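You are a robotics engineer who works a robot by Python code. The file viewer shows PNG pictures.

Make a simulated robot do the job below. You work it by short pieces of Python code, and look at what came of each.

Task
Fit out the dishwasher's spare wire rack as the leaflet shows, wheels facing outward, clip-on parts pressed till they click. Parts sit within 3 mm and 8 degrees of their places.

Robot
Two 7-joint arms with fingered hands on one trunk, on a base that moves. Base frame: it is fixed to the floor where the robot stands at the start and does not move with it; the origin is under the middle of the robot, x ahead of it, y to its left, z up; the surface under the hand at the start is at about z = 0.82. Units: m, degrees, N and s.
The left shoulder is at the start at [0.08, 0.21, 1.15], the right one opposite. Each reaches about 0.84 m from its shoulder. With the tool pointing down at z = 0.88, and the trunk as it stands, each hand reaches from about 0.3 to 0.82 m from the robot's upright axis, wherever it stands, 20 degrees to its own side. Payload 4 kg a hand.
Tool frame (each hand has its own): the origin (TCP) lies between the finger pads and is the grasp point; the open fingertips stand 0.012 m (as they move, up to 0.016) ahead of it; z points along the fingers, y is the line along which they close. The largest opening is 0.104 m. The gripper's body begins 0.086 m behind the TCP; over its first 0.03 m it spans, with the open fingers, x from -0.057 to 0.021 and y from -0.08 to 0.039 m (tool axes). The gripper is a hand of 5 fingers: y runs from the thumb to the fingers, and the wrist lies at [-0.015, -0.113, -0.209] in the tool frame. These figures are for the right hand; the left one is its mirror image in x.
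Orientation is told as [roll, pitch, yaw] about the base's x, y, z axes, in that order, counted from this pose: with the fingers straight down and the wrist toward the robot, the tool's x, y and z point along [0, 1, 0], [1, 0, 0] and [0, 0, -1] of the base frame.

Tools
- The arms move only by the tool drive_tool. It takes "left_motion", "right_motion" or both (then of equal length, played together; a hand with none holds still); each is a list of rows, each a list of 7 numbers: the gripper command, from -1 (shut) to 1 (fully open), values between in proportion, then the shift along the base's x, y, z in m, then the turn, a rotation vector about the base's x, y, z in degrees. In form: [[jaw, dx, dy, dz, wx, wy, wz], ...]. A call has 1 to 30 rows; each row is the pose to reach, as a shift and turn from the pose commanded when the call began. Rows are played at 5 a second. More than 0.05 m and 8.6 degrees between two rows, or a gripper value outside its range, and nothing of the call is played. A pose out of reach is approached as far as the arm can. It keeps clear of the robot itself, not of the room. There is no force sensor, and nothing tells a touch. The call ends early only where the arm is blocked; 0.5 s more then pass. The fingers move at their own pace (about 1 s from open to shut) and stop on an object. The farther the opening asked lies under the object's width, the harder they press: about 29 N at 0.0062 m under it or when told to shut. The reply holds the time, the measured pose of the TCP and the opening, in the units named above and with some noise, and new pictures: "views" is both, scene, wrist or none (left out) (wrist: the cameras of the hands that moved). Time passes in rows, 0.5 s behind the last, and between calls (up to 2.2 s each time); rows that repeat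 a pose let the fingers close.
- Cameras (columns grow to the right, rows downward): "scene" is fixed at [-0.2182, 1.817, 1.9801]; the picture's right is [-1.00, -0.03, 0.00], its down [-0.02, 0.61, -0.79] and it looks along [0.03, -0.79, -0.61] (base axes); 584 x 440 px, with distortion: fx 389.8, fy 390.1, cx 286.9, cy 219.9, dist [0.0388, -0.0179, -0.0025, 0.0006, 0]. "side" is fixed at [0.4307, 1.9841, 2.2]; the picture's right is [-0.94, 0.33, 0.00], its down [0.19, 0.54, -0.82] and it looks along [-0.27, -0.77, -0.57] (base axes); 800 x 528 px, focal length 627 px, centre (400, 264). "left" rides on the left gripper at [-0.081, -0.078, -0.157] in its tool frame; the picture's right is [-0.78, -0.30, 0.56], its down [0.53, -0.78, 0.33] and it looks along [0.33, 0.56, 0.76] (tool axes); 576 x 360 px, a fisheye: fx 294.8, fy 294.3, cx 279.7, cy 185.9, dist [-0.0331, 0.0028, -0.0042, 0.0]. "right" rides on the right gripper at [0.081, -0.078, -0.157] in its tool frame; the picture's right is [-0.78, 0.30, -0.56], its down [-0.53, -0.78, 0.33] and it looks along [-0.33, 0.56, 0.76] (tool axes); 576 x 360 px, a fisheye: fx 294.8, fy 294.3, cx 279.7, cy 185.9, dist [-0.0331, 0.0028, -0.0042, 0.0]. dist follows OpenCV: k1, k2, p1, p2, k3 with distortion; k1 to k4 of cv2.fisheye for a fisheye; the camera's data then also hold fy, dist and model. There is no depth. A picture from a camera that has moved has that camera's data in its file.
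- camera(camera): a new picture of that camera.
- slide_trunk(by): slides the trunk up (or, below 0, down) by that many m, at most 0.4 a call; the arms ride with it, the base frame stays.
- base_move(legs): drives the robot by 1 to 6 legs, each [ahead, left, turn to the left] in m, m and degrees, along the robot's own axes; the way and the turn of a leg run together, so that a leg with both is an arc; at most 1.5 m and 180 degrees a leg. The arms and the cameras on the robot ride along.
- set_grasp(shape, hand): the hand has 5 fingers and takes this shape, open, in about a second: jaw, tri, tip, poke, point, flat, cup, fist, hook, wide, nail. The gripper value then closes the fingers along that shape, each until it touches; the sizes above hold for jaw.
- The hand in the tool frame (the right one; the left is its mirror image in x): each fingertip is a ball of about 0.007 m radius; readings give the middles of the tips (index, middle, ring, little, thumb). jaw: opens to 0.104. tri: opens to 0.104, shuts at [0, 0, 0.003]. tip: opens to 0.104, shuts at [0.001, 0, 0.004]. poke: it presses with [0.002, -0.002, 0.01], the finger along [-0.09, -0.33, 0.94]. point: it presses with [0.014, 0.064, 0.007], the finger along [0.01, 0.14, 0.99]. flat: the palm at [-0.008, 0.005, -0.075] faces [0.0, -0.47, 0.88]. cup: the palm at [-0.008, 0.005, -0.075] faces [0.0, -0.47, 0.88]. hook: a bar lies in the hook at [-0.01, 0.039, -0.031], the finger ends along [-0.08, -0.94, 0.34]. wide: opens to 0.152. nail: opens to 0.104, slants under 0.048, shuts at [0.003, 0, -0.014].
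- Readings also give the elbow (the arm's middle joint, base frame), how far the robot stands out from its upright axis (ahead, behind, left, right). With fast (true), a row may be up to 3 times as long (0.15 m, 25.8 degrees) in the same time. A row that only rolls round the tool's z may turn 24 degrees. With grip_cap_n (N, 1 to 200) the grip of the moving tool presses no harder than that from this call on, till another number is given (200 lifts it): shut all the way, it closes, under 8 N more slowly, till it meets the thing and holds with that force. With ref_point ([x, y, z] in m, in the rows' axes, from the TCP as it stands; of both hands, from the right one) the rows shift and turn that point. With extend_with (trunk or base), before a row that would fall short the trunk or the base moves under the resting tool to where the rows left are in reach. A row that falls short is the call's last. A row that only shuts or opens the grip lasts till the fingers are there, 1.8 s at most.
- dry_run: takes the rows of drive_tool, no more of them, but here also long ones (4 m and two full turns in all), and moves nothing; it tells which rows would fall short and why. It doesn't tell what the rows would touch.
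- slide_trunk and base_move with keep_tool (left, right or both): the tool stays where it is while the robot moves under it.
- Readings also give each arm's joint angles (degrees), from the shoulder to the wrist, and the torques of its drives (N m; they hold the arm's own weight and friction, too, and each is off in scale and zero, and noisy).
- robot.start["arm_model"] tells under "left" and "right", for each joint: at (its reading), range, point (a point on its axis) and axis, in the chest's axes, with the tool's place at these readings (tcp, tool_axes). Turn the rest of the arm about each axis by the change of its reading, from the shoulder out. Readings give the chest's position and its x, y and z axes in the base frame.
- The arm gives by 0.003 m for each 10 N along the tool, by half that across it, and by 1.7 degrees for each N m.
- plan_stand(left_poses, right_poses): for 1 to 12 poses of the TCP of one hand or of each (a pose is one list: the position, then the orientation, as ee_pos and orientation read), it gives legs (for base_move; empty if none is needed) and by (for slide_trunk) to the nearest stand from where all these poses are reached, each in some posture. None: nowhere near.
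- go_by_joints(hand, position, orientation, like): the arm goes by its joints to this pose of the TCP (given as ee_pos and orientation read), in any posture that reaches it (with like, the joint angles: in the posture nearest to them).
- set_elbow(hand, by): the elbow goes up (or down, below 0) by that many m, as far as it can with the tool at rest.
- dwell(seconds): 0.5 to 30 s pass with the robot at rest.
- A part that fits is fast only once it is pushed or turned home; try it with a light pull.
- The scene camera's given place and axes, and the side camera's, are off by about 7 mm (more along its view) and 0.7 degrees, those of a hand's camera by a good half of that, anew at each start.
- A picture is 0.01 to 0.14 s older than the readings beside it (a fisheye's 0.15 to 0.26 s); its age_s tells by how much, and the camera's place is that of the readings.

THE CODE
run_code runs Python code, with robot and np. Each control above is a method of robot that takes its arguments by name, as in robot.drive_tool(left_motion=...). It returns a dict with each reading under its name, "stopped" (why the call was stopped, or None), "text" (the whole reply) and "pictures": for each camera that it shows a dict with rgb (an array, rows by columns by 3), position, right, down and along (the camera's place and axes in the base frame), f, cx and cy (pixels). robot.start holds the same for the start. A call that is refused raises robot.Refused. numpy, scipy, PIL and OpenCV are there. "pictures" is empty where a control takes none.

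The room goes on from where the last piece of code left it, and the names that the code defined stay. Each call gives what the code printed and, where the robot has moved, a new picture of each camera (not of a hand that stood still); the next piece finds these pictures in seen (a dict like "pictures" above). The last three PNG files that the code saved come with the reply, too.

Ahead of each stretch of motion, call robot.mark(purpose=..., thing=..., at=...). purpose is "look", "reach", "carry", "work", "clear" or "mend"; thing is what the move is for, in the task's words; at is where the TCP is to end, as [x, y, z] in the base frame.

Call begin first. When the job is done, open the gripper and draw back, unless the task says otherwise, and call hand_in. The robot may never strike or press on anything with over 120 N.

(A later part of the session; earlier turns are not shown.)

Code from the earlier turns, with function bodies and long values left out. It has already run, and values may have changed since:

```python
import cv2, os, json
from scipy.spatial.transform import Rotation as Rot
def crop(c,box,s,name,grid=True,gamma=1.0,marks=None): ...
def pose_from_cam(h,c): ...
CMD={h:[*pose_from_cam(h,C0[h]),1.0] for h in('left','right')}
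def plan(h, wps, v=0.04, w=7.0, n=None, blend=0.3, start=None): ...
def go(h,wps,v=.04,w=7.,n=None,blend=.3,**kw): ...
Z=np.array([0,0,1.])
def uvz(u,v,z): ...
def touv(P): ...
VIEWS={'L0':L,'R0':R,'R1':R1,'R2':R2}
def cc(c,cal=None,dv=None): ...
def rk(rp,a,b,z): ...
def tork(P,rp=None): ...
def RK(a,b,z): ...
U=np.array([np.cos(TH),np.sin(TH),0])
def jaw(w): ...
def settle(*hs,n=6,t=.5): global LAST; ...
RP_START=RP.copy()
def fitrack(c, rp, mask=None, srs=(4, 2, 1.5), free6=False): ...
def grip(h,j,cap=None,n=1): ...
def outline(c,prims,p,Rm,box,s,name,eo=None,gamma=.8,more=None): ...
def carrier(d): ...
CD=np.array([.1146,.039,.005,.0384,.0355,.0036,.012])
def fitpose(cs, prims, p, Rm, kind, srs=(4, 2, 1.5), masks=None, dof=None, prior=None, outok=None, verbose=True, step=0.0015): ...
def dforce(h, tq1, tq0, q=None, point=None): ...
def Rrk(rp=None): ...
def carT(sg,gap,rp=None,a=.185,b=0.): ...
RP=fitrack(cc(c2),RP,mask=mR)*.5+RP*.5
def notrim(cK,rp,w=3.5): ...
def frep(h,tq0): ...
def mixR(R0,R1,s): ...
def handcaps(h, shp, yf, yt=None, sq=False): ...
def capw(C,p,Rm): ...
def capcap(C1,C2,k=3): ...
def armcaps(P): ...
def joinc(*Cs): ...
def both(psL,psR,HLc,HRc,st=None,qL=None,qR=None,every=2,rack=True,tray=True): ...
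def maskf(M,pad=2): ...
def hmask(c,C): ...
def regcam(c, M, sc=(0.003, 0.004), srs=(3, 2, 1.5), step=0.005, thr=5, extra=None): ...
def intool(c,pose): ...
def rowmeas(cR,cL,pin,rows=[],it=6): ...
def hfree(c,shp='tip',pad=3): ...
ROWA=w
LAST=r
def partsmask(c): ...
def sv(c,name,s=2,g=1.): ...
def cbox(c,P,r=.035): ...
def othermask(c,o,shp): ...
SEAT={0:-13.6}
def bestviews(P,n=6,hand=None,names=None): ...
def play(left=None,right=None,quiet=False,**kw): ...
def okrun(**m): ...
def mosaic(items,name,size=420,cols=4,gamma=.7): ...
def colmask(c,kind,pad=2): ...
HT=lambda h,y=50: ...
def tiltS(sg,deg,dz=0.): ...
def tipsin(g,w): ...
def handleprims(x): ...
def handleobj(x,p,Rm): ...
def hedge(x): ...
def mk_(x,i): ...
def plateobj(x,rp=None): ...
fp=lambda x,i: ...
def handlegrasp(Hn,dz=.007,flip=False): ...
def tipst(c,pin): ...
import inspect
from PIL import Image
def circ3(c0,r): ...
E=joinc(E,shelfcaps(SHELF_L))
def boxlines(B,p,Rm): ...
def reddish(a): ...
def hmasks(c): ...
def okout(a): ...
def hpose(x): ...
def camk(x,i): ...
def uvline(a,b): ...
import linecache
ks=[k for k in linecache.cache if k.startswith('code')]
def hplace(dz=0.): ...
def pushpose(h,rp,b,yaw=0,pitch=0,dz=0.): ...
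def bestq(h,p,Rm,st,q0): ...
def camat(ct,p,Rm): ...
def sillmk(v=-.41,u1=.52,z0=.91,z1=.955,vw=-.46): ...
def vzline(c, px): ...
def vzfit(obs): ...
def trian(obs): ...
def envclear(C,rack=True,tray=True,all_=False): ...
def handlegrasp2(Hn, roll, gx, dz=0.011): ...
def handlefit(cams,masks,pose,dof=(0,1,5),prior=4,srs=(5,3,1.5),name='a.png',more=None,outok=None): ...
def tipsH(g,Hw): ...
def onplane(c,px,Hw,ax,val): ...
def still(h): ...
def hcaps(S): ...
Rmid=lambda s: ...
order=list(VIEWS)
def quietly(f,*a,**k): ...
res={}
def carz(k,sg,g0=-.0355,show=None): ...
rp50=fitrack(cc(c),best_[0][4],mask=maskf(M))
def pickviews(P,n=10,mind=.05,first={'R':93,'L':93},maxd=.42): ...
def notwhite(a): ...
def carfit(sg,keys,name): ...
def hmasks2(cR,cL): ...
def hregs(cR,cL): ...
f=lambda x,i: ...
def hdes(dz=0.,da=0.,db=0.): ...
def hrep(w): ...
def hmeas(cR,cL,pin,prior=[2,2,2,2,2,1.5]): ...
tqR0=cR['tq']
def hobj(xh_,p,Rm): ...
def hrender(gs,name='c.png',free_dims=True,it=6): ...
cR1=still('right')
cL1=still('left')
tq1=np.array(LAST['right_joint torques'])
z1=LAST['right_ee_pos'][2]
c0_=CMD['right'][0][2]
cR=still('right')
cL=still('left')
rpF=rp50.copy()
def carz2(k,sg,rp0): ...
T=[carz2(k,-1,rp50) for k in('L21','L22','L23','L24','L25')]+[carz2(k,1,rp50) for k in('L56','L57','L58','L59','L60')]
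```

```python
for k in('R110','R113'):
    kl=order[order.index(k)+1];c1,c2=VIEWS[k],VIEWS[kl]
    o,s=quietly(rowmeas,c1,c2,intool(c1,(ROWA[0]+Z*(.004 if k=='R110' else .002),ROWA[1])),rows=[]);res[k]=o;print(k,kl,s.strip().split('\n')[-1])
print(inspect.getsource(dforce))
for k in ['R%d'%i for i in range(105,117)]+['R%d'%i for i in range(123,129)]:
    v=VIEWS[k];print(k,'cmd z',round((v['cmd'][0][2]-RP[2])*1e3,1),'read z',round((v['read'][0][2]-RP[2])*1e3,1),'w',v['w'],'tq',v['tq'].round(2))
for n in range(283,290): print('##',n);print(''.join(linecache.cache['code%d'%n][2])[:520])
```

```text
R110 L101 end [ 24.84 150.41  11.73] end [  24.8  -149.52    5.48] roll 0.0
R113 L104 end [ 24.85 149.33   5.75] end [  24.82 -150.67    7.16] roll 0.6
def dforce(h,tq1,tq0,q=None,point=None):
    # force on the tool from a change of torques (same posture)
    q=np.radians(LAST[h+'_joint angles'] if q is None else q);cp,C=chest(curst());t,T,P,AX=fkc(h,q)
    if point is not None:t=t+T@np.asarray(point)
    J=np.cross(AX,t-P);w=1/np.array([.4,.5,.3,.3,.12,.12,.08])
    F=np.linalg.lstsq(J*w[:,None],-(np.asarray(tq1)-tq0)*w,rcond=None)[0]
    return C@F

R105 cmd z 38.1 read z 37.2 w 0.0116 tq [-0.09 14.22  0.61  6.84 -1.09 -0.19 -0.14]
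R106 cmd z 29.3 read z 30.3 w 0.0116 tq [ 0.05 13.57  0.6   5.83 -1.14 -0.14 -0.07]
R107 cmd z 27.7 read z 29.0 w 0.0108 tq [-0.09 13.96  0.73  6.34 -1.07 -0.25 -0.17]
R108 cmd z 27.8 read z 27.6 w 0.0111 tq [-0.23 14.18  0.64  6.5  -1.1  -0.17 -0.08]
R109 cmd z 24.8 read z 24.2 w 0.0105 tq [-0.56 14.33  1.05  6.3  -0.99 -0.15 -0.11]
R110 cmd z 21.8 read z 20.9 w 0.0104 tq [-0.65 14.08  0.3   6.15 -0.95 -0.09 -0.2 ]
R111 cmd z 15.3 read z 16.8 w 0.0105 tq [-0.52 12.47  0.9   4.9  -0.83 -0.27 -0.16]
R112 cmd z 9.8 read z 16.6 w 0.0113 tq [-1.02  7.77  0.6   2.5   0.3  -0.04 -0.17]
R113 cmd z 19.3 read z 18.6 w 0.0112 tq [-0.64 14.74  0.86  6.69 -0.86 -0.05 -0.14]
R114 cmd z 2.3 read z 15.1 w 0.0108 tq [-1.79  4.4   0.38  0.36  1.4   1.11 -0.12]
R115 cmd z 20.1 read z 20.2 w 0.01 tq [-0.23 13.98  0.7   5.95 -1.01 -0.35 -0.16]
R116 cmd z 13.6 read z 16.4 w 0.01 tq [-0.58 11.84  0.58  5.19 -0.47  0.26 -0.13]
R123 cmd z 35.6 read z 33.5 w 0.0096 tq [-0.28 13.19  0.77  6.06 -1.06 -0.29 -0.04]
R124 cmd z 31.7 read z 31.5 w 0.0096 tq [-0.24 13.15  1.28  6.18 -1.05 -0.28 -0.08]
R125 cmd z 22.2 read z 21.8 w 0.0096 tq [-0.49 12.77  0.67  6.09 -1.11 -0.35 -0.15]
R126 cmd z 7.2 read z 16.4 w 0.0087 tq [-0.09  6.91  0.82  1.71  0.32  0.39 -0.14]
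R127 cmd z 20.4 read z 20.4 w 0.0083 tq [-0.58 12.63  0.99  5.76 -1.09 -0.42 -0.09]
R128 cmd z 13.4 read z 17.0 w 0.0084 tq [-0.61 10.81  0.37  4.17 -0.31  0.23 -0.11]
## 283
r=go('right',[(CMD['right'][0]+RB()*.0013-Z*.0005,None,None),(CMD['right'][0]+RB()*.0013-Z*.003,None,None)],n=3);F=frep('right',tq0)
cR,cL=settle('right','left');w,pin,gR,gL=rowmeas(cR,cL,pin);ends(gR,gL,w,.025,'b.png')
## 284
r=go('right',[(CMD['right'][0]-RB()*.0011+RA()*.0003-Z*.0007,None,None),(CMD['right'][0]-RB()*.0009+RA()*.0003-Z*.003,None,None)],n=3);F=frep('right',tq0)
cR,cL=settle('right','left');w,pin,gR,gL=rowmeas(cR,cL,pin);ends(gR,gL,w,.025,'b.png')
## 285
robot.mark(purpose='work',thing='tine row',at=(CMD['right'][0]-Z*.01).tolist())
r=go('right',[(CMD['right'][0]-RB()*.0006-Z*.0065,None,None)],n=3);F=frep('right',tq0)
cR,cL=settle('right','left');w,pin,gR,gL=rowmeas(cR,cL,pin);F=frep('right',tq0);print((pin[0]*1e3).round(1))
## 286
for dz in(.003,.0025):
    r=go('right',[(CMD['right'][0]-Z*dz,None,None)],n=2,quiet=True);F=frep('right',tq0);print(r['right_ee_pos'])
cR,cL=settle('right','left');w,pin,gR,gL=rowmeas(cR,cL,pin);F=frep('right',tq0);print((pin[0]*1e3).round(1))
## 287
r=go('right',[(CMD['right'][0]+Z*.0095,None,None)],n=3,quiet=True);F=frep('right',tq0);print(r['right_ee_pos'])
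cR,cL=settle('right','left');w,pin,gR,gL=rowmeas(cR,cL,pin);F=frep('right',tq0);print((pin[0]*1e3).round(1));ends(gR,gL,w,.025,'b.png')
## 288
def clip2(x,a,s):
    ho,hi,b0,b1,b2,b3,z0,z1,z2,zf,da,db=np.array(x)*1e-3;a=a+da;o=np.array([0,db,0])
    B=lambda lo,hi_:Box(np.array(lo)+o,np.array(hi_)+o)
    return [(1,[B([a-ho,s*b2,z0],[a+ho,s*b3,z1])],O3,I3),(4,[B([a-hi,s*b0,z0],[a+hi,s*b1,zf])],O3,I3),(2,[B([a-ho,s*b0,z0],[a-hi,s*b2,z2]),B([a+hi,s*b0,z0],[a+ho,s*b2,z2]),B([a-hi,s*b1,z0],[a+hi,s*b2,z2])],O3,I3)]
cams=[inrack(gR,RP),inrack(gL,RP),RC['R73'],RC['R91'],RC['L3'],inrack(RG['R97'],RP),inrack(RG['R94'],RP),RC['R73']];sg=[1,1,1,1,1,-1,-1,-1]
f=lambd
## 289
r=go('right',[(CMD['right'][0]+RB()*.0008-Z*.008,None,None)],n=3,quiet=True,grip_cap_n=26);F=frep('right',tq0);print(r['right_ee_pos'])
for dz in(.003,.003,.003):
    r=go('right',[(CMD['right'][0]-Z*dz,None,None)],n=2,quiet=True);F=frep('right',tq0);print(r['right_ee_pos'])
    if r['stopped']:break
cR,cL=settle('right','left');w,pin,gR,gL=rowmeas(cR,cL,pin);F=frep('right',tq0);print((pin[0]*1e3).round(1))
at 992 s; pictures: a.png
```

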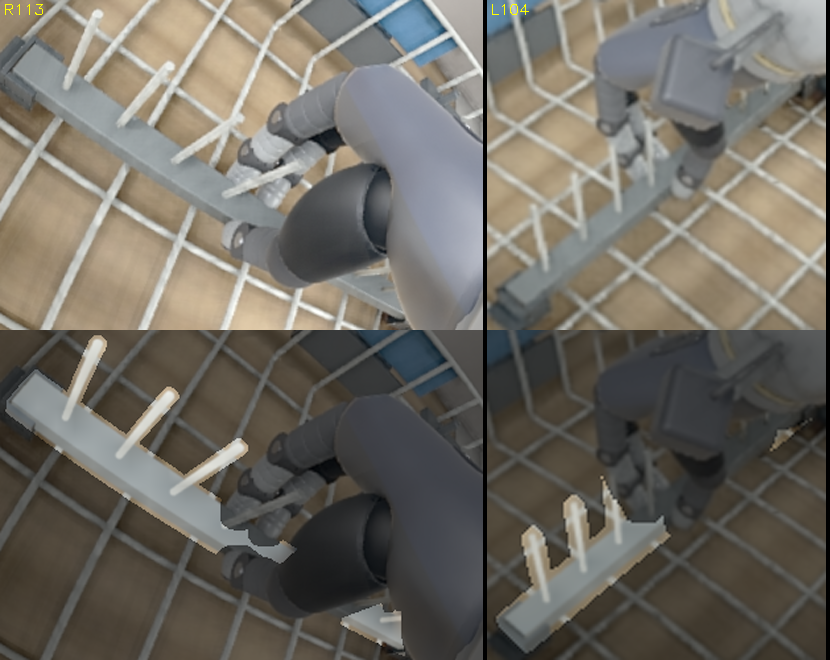

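```python
fn=[int(k[4:]) for k in ks if "thing='yellow funnel'" in ''.join(linecache.cache[k][2]) or "thing='funnel'" in ''.join(linecache.cache[k][2])];print(fn)
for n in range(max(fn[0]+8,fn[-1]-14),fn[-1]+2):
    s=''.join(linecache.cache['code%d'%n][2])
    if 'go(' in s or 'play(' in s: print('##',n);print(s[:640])
for k in order:
    v=VIEWS[k]
    if k[0]=='R' and 196<=int(k[1:])<=212 and 'read' in v: print(k,(tork(v['read'][0])*1e3).round(1),'cmd-read',round((v['cmd'][0][2]-v['read'][0][2])*1e3,1),v.get('w'))
```

```text
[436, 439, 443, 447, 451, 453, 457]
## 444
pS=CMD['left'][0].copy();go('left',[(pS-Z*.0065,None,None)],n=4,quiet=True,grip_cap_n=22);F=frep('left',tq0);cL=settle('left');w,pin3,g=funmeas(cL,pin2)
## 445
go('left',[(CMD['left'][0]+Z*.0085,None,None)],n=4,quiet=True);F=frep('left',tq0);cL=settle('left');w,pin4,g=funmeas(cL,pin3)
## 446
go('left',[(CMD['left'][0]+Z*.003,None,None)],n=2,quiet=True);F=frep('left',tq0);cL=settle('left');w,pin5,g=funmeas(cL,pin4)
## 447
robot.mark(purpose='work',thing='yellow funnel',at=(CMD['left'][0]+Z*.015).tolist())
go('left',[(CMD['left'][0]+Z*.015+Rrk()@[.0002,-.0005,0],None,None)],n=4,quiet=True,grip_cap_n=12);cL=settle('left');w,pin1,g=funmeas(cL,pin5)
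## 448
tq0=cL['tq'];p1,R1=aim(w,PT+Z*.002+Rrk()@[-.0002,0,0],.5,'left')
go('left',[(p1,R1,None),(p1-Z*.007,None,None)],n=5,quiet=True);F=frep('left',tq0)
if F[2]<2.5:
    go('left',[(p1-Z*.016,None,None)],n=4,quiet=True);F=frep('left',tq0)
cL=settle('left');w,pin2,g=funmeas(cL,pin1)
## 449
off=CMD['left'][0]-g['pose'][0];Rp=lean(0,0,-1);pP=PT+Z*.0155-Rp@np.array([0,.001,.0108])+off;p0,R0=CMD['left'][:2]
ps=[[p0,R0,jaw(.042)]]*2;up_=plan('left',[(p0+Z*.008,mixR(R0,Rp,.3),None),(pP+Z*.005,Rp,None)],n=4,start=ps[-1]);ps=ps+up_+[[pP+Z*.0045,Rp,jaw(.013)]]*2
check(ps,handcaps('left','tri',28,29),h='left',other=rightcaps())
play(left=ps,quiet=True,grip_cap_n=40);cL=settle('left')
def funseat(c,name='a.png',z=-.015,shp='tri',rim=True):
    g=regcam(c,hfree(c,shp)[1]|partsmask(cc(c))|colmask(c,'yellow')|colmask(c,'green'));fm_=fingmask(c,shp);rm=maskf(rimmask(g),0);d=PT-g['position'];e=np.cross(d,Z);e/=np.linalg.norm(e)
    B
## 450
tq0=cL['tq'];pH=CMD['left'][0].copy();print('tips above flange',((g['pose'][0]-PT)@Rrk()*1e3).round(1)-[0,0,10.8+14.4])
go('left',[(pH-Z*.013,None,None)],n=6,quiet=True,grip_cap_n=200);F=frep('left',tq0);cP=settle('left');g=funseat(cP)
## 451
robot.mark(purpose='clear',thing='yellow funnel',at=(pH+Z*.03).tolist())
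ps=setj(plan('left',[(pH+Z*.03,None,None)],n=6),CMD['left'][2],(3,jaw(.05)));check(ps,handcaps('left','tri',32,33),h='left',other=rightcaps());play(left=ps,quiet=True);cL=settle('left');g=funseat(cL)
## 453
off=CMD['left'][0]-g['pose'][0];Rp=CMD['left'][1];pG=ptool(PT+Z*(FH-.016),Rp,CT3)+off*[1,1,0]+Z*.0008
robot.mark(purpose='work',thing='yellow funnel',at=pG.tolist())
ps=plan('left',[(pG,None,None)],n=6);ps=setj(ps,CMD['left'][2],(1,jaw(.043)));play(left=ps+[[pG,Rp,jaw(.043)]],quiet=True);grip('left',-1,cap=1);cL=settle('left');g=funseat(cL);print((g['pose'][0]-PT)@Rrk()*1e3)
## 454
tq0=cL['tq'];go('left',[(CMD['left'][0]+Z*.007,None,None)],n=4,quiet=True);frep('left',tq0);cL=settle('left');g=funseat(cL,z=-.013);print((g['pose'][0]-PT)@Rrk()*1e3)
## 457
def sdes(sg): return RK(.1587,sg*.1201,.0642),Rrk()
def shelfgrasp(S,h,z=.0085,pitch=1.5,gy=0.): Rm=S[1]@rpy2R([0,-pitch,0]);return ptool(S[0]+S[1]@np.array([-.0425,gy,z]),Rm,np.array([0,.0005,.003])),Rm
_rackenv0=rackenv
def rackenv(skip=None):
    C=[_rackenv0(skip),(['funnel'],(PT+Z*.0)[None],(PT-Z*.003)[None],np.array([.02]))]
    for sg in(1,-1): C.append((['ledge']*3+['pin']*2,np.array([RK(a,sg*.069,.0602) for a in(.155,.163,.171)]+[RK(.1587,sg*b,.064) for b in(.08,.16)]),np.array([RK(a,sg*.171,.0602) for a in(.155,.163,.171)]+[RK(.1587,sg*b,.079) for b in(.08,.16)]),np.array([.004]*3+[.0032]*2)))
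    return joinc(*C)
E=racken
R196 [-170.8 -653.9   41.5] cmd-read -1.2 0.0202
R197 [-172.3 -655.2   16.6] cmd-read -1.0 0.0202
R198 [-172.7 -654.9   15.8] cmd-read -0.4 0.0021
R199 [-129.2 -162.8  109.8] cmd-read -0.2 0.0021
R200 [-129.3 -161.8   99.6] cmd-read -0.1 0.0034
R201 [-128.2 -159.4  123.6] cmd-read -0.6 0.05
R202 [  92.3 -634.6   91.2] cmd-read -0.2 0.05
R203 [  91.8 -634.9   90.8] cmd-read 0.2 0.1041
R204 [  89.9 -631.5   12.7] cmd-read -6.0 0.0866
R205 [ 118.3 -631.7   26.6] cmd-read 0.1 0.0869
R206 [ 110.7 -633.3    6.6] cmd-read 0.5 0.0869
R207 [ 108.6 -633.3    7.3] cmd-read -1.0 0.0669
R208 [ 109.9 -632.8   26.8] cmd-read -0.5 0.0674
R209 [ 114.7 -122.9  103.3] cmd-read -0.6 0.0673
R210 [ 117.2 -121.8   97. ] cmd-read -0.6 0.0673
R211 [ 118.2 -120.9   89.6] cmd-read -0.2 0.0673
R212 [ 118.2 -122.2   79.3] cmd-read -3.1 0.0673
at 992 s; pictures: none, as the robot has not moved
```

```python
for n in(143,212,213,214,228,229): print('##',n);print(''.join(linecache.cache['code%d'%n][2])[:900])
print('## 253');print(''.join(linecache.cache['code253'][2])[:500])
for k in order:
    v=VIEWS[k]
    if (k[0]=='L' and 70<=int(k[1:])<=93) or (k[0]=='R' and 40<=int(k[1:])<=60):
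        p=v['pose'][0];t=tork(p)*1e3
        if abs(t[0])>170 and abs(t[1])<70: print(k,t.round(1),'cmd-act a',round(float((v['cmd'][0]-p)@Rrk()[:,0]*1e3),1),round(v['cmd'][2],2))
```

```text
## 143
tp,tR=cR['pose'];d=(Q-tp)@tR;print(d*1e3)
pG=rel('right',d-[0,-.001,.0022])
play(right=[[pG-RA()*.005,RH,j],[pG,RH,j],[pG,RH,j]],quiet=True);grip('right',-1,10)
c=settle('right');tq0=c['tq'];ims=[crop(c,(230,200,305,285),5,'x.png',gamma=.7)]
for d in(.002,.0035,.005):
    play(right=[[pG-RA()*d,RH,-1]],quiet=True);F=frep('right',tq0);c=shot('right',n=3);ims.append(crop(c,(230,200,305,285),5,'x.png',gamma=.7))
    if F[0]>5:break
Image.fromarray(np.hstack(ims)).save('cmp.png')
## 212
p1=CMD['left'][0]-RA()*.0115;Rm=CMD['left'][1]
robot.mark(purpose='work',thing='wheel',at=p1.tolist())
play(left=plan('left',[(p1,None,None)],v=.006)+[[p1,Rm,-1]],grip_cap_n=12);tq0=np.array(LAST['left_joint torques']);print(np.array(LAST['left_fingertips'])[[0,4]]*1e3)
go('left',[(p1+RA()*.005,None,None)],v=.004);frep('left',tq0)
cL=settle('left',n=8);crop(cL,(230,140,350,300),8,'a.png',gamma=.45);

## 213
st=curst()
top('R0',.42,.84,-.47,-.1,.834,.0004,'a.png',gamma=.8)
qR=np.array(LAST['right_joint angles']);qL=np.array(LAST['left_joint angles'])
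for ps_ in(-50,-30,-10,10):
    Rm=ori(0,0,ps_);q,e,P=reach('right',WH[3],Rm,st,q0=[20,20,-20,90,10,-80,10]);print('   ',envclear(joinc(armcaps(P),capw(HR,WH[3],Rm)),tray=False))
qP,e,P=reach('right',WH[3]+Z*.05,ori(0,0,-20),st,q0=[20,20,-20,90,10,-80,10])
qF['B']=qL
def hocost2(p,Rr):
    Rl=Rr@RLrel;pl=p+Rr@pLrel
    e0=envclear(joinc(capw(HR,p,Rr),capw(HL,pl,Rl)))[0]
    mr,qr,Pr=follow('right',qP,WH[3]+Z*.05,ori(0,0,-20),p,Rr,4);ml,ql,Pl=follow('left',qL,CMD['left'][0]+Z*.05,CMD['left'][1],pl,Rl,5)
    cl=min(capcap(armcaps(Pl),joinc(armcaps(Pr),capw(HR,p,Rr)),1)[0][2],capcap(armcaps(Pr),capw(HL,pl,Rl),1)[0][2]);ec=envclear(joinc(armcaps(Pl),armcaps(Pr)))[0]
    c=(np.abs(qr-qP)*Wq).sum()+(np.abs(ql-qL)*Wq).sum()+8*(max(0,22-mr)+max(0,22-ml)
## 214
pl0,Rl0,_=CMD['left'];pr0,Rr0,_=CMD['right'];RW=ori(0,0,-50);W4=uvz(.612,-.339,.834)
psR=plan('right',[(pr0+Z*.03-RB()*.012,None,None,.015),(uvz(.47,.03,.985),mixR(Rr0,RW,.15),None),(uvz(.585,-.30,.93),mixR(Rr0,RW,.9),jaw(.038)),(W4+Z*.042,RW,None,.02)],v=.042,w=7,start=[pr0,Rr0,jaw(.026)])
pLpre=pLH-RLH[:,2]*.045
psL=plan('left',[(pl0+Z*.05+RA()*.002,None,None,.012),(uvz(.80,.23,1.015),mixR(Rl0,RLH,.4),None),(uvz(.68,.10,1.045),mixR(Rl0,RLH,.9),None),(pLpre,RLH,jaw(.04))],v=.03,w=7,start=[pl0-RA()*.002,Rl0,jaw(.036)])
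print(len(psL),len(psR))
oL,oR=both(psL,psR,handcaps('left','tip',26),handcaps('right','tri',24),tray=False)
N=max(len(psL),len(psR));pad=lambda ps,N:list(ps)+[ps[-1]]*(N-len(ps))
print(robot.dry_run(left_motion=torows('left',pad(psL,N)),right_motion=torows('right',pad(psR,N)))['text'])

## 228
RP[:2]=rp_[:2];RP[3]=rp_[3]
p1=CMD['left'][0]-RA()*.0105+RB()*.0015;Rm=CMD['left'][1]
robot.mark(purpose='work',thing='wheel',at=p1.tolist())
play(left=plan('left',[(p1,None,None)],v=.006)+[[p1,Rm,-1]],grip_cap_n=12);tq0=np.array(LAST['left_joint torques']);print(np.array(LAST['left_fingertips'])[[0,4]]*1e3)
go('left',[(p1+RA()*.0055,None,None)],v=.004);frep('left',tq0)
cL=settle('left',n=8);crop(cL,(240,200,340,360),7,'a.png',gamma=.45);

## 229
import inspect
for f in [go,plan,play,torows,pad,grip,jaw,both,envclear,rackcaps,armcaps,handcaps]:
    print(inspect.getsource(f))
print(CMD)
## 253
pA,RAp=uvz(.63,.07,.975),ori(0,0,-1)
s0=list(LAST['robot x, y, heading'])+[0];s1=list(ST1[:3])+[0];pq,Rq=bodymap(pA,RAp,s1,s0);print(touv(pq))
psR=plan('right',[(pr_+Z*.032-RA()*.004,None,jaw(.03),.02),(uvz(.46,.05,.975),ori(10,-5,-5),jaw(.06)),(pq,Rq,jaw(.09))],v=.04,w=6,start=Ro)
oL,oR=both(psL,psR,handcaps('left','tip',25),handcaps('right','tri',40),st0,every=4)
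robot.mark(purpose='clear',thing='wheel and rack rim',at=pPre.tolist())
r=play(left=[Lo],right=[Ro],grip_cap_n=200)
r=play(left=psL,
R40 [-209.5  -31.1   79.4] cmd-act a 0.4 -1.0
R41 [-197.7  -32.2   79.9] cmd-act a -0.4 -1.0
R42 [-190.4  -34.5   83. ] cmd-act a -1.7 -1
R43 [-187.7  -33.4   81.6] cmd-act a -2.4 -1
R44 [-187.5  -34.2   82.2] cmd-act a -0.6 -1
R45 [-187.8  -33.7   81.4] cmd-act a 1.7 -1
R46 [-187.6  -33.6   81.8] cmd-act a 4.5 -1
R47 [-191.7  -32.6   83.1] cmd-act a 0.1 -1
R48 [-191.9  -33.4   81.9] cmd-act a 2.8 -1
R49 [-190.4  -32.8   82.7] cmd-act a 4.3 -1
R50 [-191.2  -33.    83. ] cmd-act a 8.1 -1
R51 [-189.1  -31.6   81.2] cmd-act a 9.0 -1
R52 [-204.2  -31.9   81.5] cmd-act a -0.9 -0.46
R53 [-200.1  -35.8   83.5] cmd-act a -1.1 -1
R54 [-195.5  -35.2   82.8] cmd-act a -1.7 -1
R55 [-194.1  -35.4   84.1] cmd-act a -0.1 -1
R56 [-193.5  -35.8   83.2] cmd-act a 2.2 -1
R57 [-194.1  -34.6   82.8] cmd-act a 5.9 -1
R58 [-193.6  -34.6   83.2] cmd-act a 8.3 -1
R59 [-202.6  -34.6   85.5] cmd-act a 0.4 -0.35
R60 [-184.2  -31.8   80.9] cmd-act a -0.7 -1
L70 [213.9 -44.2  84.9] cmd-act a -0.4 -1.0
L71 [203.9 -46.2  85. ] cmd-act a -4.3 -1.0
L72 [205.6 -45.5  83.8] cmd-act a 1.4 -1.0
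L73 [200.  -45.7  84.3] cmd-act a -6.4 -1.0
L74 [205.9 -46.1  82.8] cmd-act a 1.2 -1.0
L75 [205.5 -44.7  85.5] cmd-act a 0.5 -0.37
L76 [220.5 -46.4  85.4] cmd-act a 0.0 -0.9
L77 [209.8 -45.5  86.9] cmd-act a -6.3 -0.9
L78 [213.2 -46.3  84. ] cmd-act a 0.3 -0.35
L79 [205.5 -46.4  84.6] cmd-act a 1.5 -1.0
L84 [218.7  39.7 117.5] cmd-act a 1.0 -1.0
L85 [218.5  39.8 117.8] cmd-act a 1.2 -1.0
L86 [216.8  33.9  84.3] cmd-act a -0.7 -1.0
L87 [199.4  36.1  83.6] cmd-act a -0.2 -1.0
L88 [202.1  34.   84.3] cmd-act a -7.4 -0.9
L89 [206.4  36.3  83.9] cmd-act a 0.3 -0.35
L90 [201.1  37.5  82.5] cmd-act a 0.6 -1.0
at 992 s; pictures: none, as the robot has not moved
```

```python
T=[]
for k,b in[('L77',(230,140,350,300)),('L78',(230,140,350,300)),('L79',(230,140,350,300)),('L88',(230,190,350,350)),('L89',(230,190,350,350)),('L90',(230,190,350,350))]:
    t=crop(VIEWS[k],b,5,'x.png',gamma=.5,grid=False);t=np.ascontiguousarray(t);cv2.putText(t,k,(5,25),0,.8,(255,0,255),2);T.append(t)
Image.fromarray(np.vstack([np.hstack(T[:3]),np.hstack(T[3:])])).save('a.png')
it=[]
for b_ in(-.04,.04):
    P=RK(.193,b_,.08);bv=[x for x in bestviews(P,n=200) if int(x[1][1:])>=(91 if x[1][0]=='L' else 93)];pos=[]
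    for d,k,q in bv:
        c_=cc(k);t=tork(c_['position']);el=np.degrees(np.arctan2(t[2]-.08,abs(t[0]-.193)))
        if el>48 and all(np.linalg.norm(t-x)>.03 for x in pos) and len(pos)<4: pos.append(t);it.append((dict(c_,name=k+' %.0f'%el),P,.035,None))
print(len(it))
if it: mosaic(it,'b.png',size=420)
mosaic([(dict(cc(k),name=k),RK(-.193,b_,.08),.028,None) for k in('R167','R194') for b_ in(.04,-.04)],'c.png',size=450)
```

```text
6
at 992 s; pictures: a.png, b.png, c.png
```

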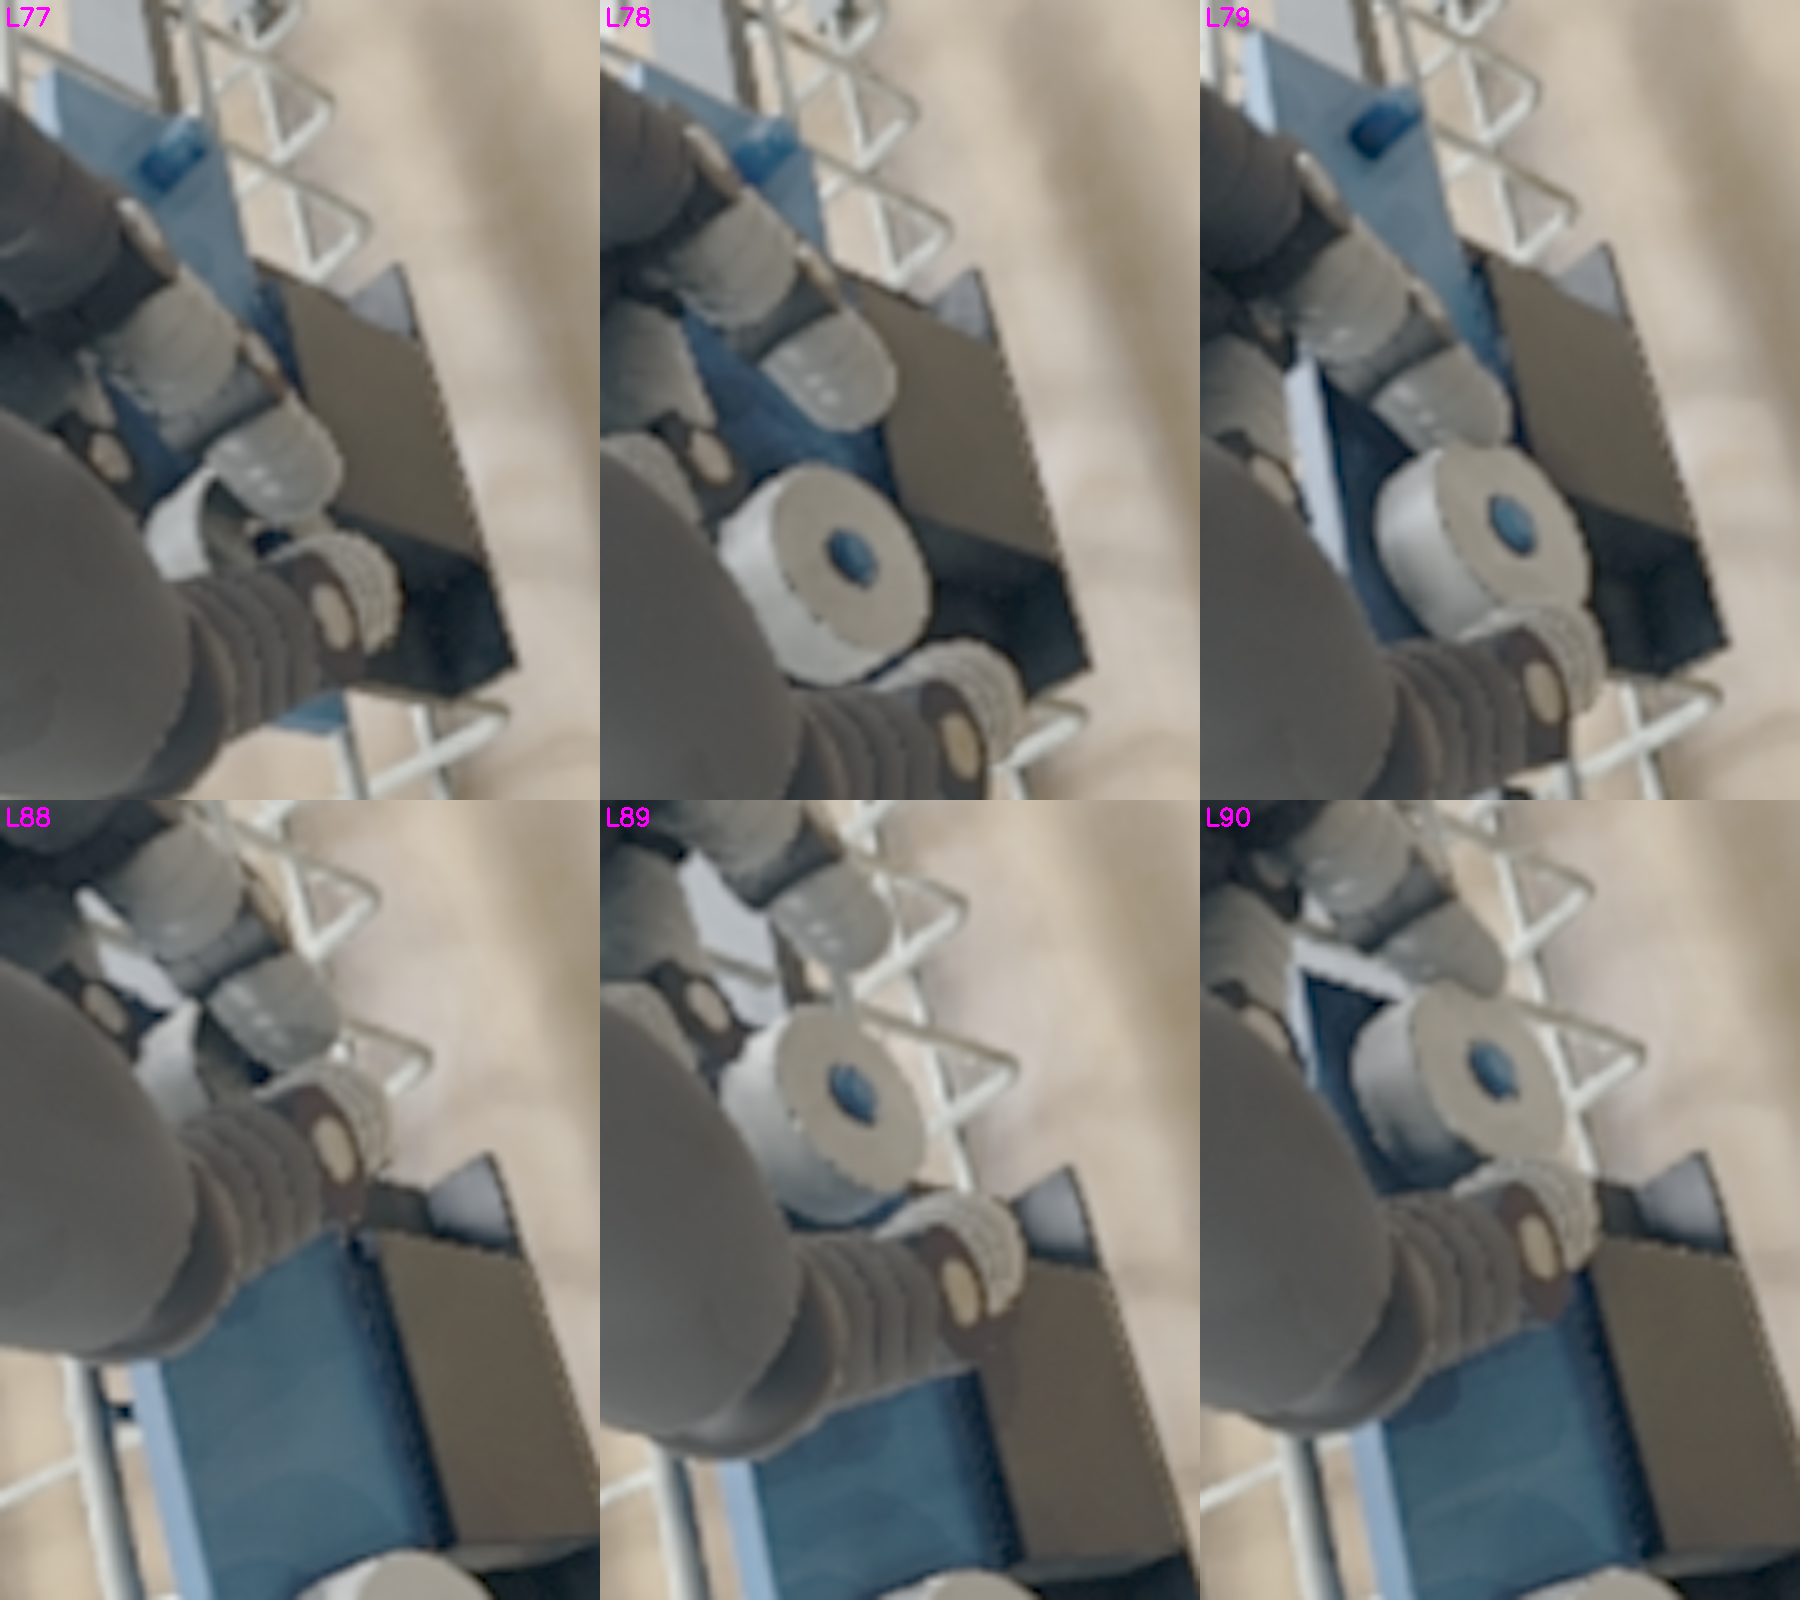

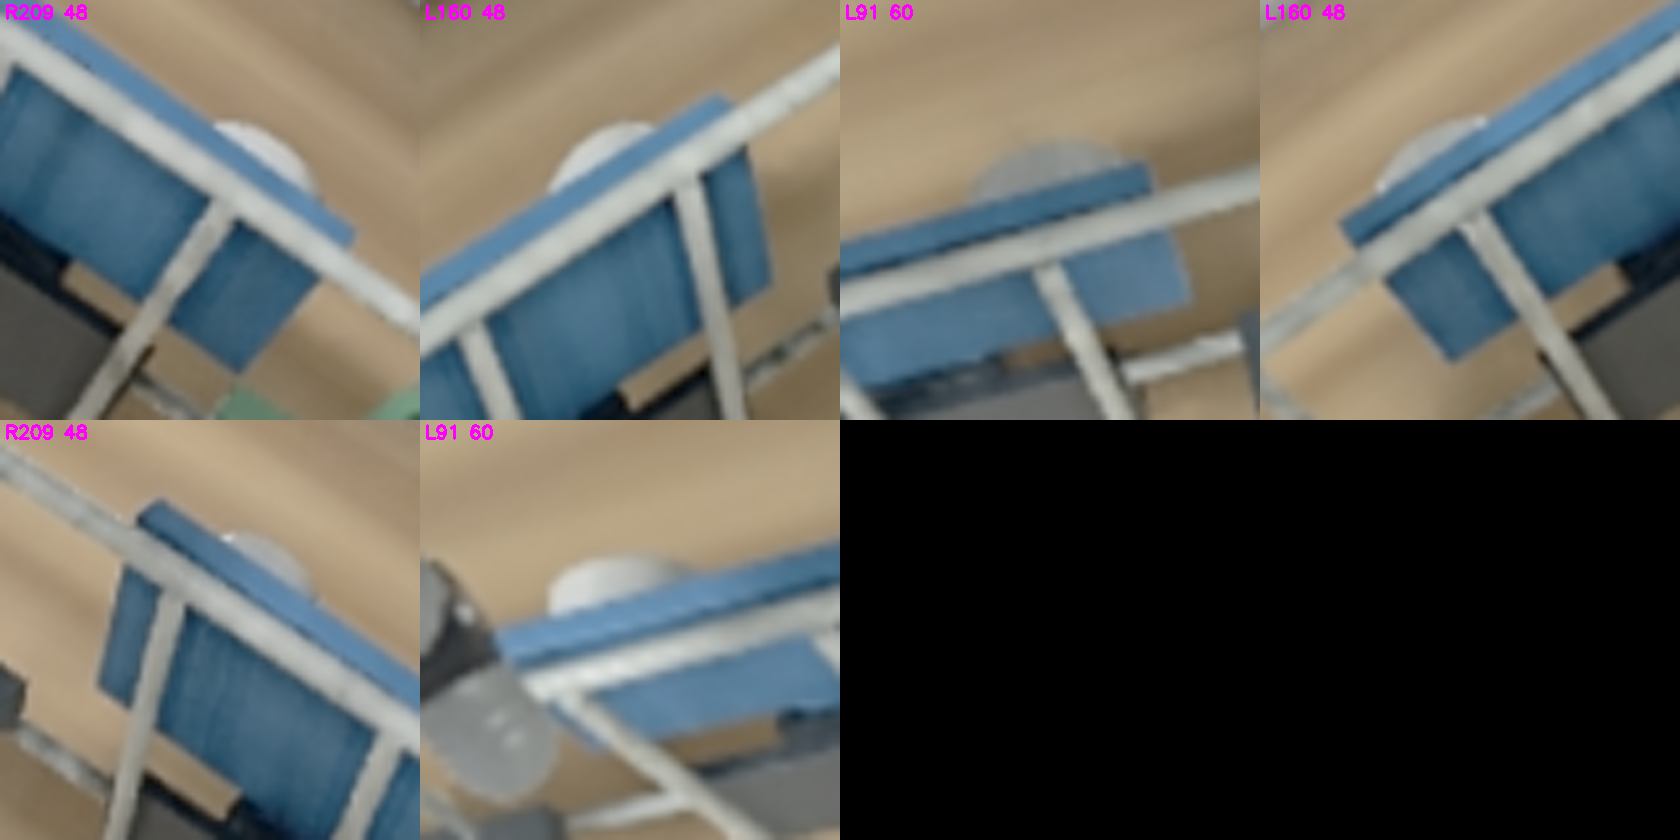

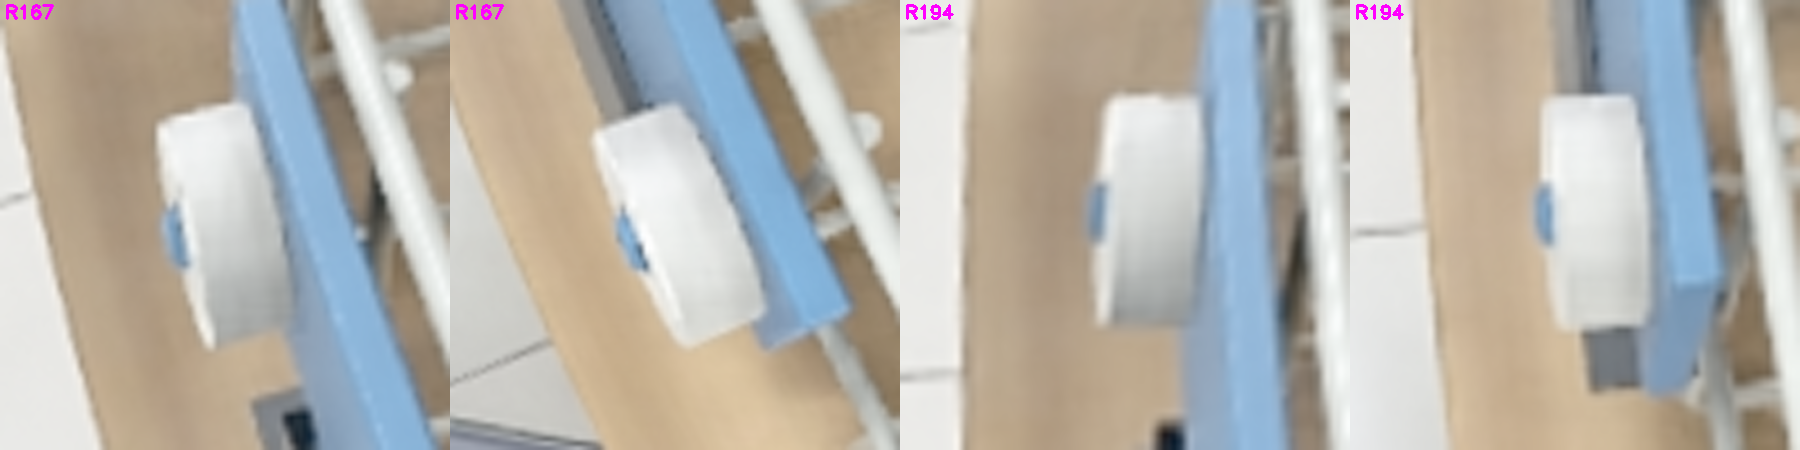

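```python
print(SEAT)
HANDLE=hdes(.0015);E=joinc(E,hcaps(HANDLE))
RP_END=RP_START.copy();RP_END[:3]-=U*.017;RP_END[2]=RP[2]
pr0,Rr0,jr=CMD['right'];pl0,Rl0,jl=CMD['left'];j3=jaw(.034)
pRr,RRr=pushpose('right',RP,-.18,dz=.001);pLr,RLr=pushpose('left',RP,.18,dz=.001)
psR=plan('right',[(pr0+Z*.03-Rrk()@[.006,0,0],None,j3,.015),(uvz(.575,.43,1.0),mixR(Rr0,RRr,.4),j3),(pRr+Z*.045,RRr,j3),(pRr+Z*.02,RRr,j3,.015)],v=.04,w=7.5,blend=.45)
N=len(psR)
psL=plan('left',[(pLr+Z*.05,RLr,j3),(pLr+Z*.02,RLr,j3,.015)],v=.025,blend=.45,start=[pl0,Rl0,j3])
psL=[[pl0,Rl0,jl]]*(N-len(psL))+psL;print(N,len(psL))
HRo=handcaps('right','tri',24);HLo=HT('left',24)
oL,oR=both(psL,psR,HT('left',46),HRo,every=2,rack=False,tray=False)
print([capcap(joinc(capw(HRo,o[2],o[3]),armcaps(o[1])),E,1)[0] for o in oR[::2]+oR[-1:]]);print(capcap(capw(HLo,*psL[-1][:2]),E,1),okrun(left=psL,right=psR))
print(capcap(capw(HRo,pRr,RRr),E,3),capcap(capw(HLo,pLr,RLr),E,3))
```

```text
{0: -13.6, 2: -13.89, 4: -13.78, 6: -13.73, 1: -13.72, 3: -13.69, 5: -13.74, 7: -13.28}
19 19
0 L [  79.   59. -110.  119.   31.  -56.   37.] 28 (179, 'table') R [-56.  27.  41.  79.   9. -55. -85.] 51 (132, 'table') ('ix1', 'palm', 63.3)
2 L [  79.   60. -110.  119.   31.  -55.   37.] 28 (179, 'table') R [-55.  26.  36.  84.   8. -58. -79.] 52 (149, 'shelf') ('ix2', 'palm', 64.0)
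4 L [  79.   60. -110.  119.   31.  -55.   38.] 28 (179, 'table') R [-56.  19.  36.  95.   4. -61. -62.] 51 (167, 'shelf') ('palm', 'palm', 93.3)
6 L [  79.   60. -110.  119.   31.  -55.   38.] 28 (179, 'table') R [-56.  11.  35. 106.   0. -64. -43.] 41 (169, 'shelf') ('cam', 'cam', 119.8)
8 L [  79.   60. -110.  119.   30.  -55.   38.] 28 (179, 'table') R [-54.   2.  33. 115.  -2. -68. -26.] 32 (175, 'shelf') ('cam', 'cam', 138.6)
10 L [  75.   57. -110.  121.   26.  -60.   43.] 26 (173, 'table') R [-49.  -8.  32. 124.  -2. -70. -12.] 23 (178, 'table') ('cam', 'cam', 146.2)
12 L [  66.   51. -109.  122.   19.  -71.   50.] 25 (171, 'table') R [-42. -18.  33. 130.   2. -71.  -1.] 17 (174, 'table') ('cam', 'cam', 137.6)
14 L [  54.   45. -105.  122.   13.  -82.   56.] 25 (173, 'table') R [-32. -25.  37. 133.  10. -72.   4.] 14 (171, 'table') ('cam', 'cam', 136.5)
16 L [  50.   40. -106.  119.    8.  -83.   59.] 28 (158, 'table') R [-25. -29.  40. 132.  16. -71.   4.] 15 (158, 'table') ('cam', 'cam', 150.0)
18 L [  53.   38. -108.  118.    6.  -81.   58.] 29 (144, 'table') R [-22. -29.  37. 130.  16. -68.   3.] 17 (144, 'table') ('cam', 'cam', 150.0)
[('th0', 'hbar', 7.0), ('ix0', 'hbar', 13.5), ('ix0', 'hbar', 27.8), ('ix0', 'hbar', 73.4), ('th0', 'cap', 66.2), ('th0', 'top', 61.7), ('th0', 'top', 42.7), ('th0', 'top', 36.5), ('ix0', 'top', 31.2), ('md0', 'top', 20.4), ('md0', 'top', 20.4)]
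[('ix0', 'top', 20.4)] True
[('md0', 'top', 13.9), ('ix0', 'top', 13.9), ('th0', 'top', 14.6)] [('th0', 'top', 13.6), ('ix0', 'top', 13.9), ('ix0', 'xv', 20.7)]
at 992 s; pictures: scene, side
```

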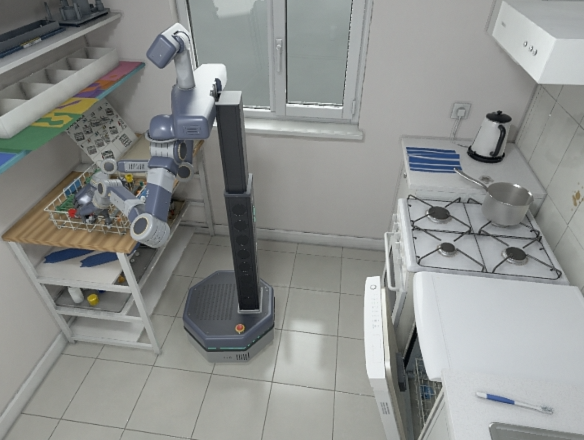

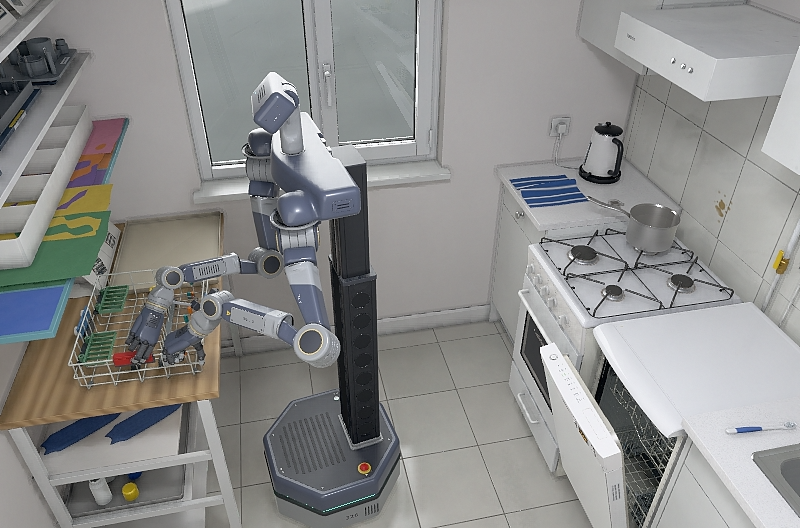

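```python
robot.mark(purpose='reach',thing='wire rack',at=[float(x) for x in pRr])
r=play(left=psL,right=psR,grip_cap_n=12)
cL,cR=settle('left','right')
def reg2(c,o,shp,oshp):
    M=hfree(c,shp)[1]|othermask(cc(c),o,oshp)|partsmask(cc(c))|colmask(c,'yellow')|colmask(c,'green')|colmask(c,'red')|colmask(c,'blue')
    g,s=quietly(regcam,c,M);print(s.strip());print('  tips in rack',(tork(g['pose'][0]+c['tips'][[0,4]]@g['pose'][1].T)*1e3).round(1).tolist());return g
gL=reg2(cL,cR,'tip','tri');gR=reg2(cR,cL,'tri','tip')
sv(cL,'a.png',2.5,.8);sv(cR,'b.png',2.5,.8)
```

```text
left t 996.7 pos [0.5332, 0.4755, 0.9541] [0.1, -0.3, -8.4] err mm [ 1.5 -2.7 -0.7] deg [ 0.1 -0.3 -0.2] w 0.0339 q [53.0, 39.4, -109.1, 118.1, 5.8, -80.6, 58.7]
right t 996.7 pos [0.4805, 0.1206, 0.954] [0.6, 0.9, -8.4] err mm [ 0.2 -1.3 -0.8] deg [ 0.7  0.8 -0.2] w 0.0343 q [-44.7, -40.4, 48.0, 129.9, 16.9, -64.8, 21.5]
shot L200
  left act-cmd [ 1.6 -2.1 -1.5] [ 0.06 -0.31 -0.07] read-cmd [ 1.5 -2.6 -0.7] w 0.0339 tips [[0.2, 23.5, 3.3], [8.9, -4.1, -46.6], [0.7, -24.8, 3.2]]
shot R240
  right act-cmd [ 3.2 -0.1  1.3] [ 0.47  0.77 -0.25] read-cmd [ 0.2 -1.2 -0.8] w 0.0343 tips [[8.5, 24.2, 3.5], [-8.4, 24.6, 3.7], [0.7, -24.5, 2.4]]
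fitrack n 409 med 0.14 uvz [0.6474 0.3472 0.8279] yaw -8.21 []
reg L200 723 shift(a,b,z) [-0.8 -0.1  0.2] [-0.07 -0.11 -0.02]
  tips in rack [[-151.4, 178.2, 121.5], [-199.7, 178.8, 121.2]]
fitrack n 417 med 0.12 uvz [0.6479 0.347  0.8302] yaw -8.17 []
reg R240 725 shift(a,b,z) [-1.4 -0.5 -2. ] [ 0.13 -0.06 -0.01]
  tips in rack [[-150.0, -171.7, 121.5], [-198.7, -179.3, 123.2]]
at 997 s; pictures: scene, right, left, side, a.png, b.png
```

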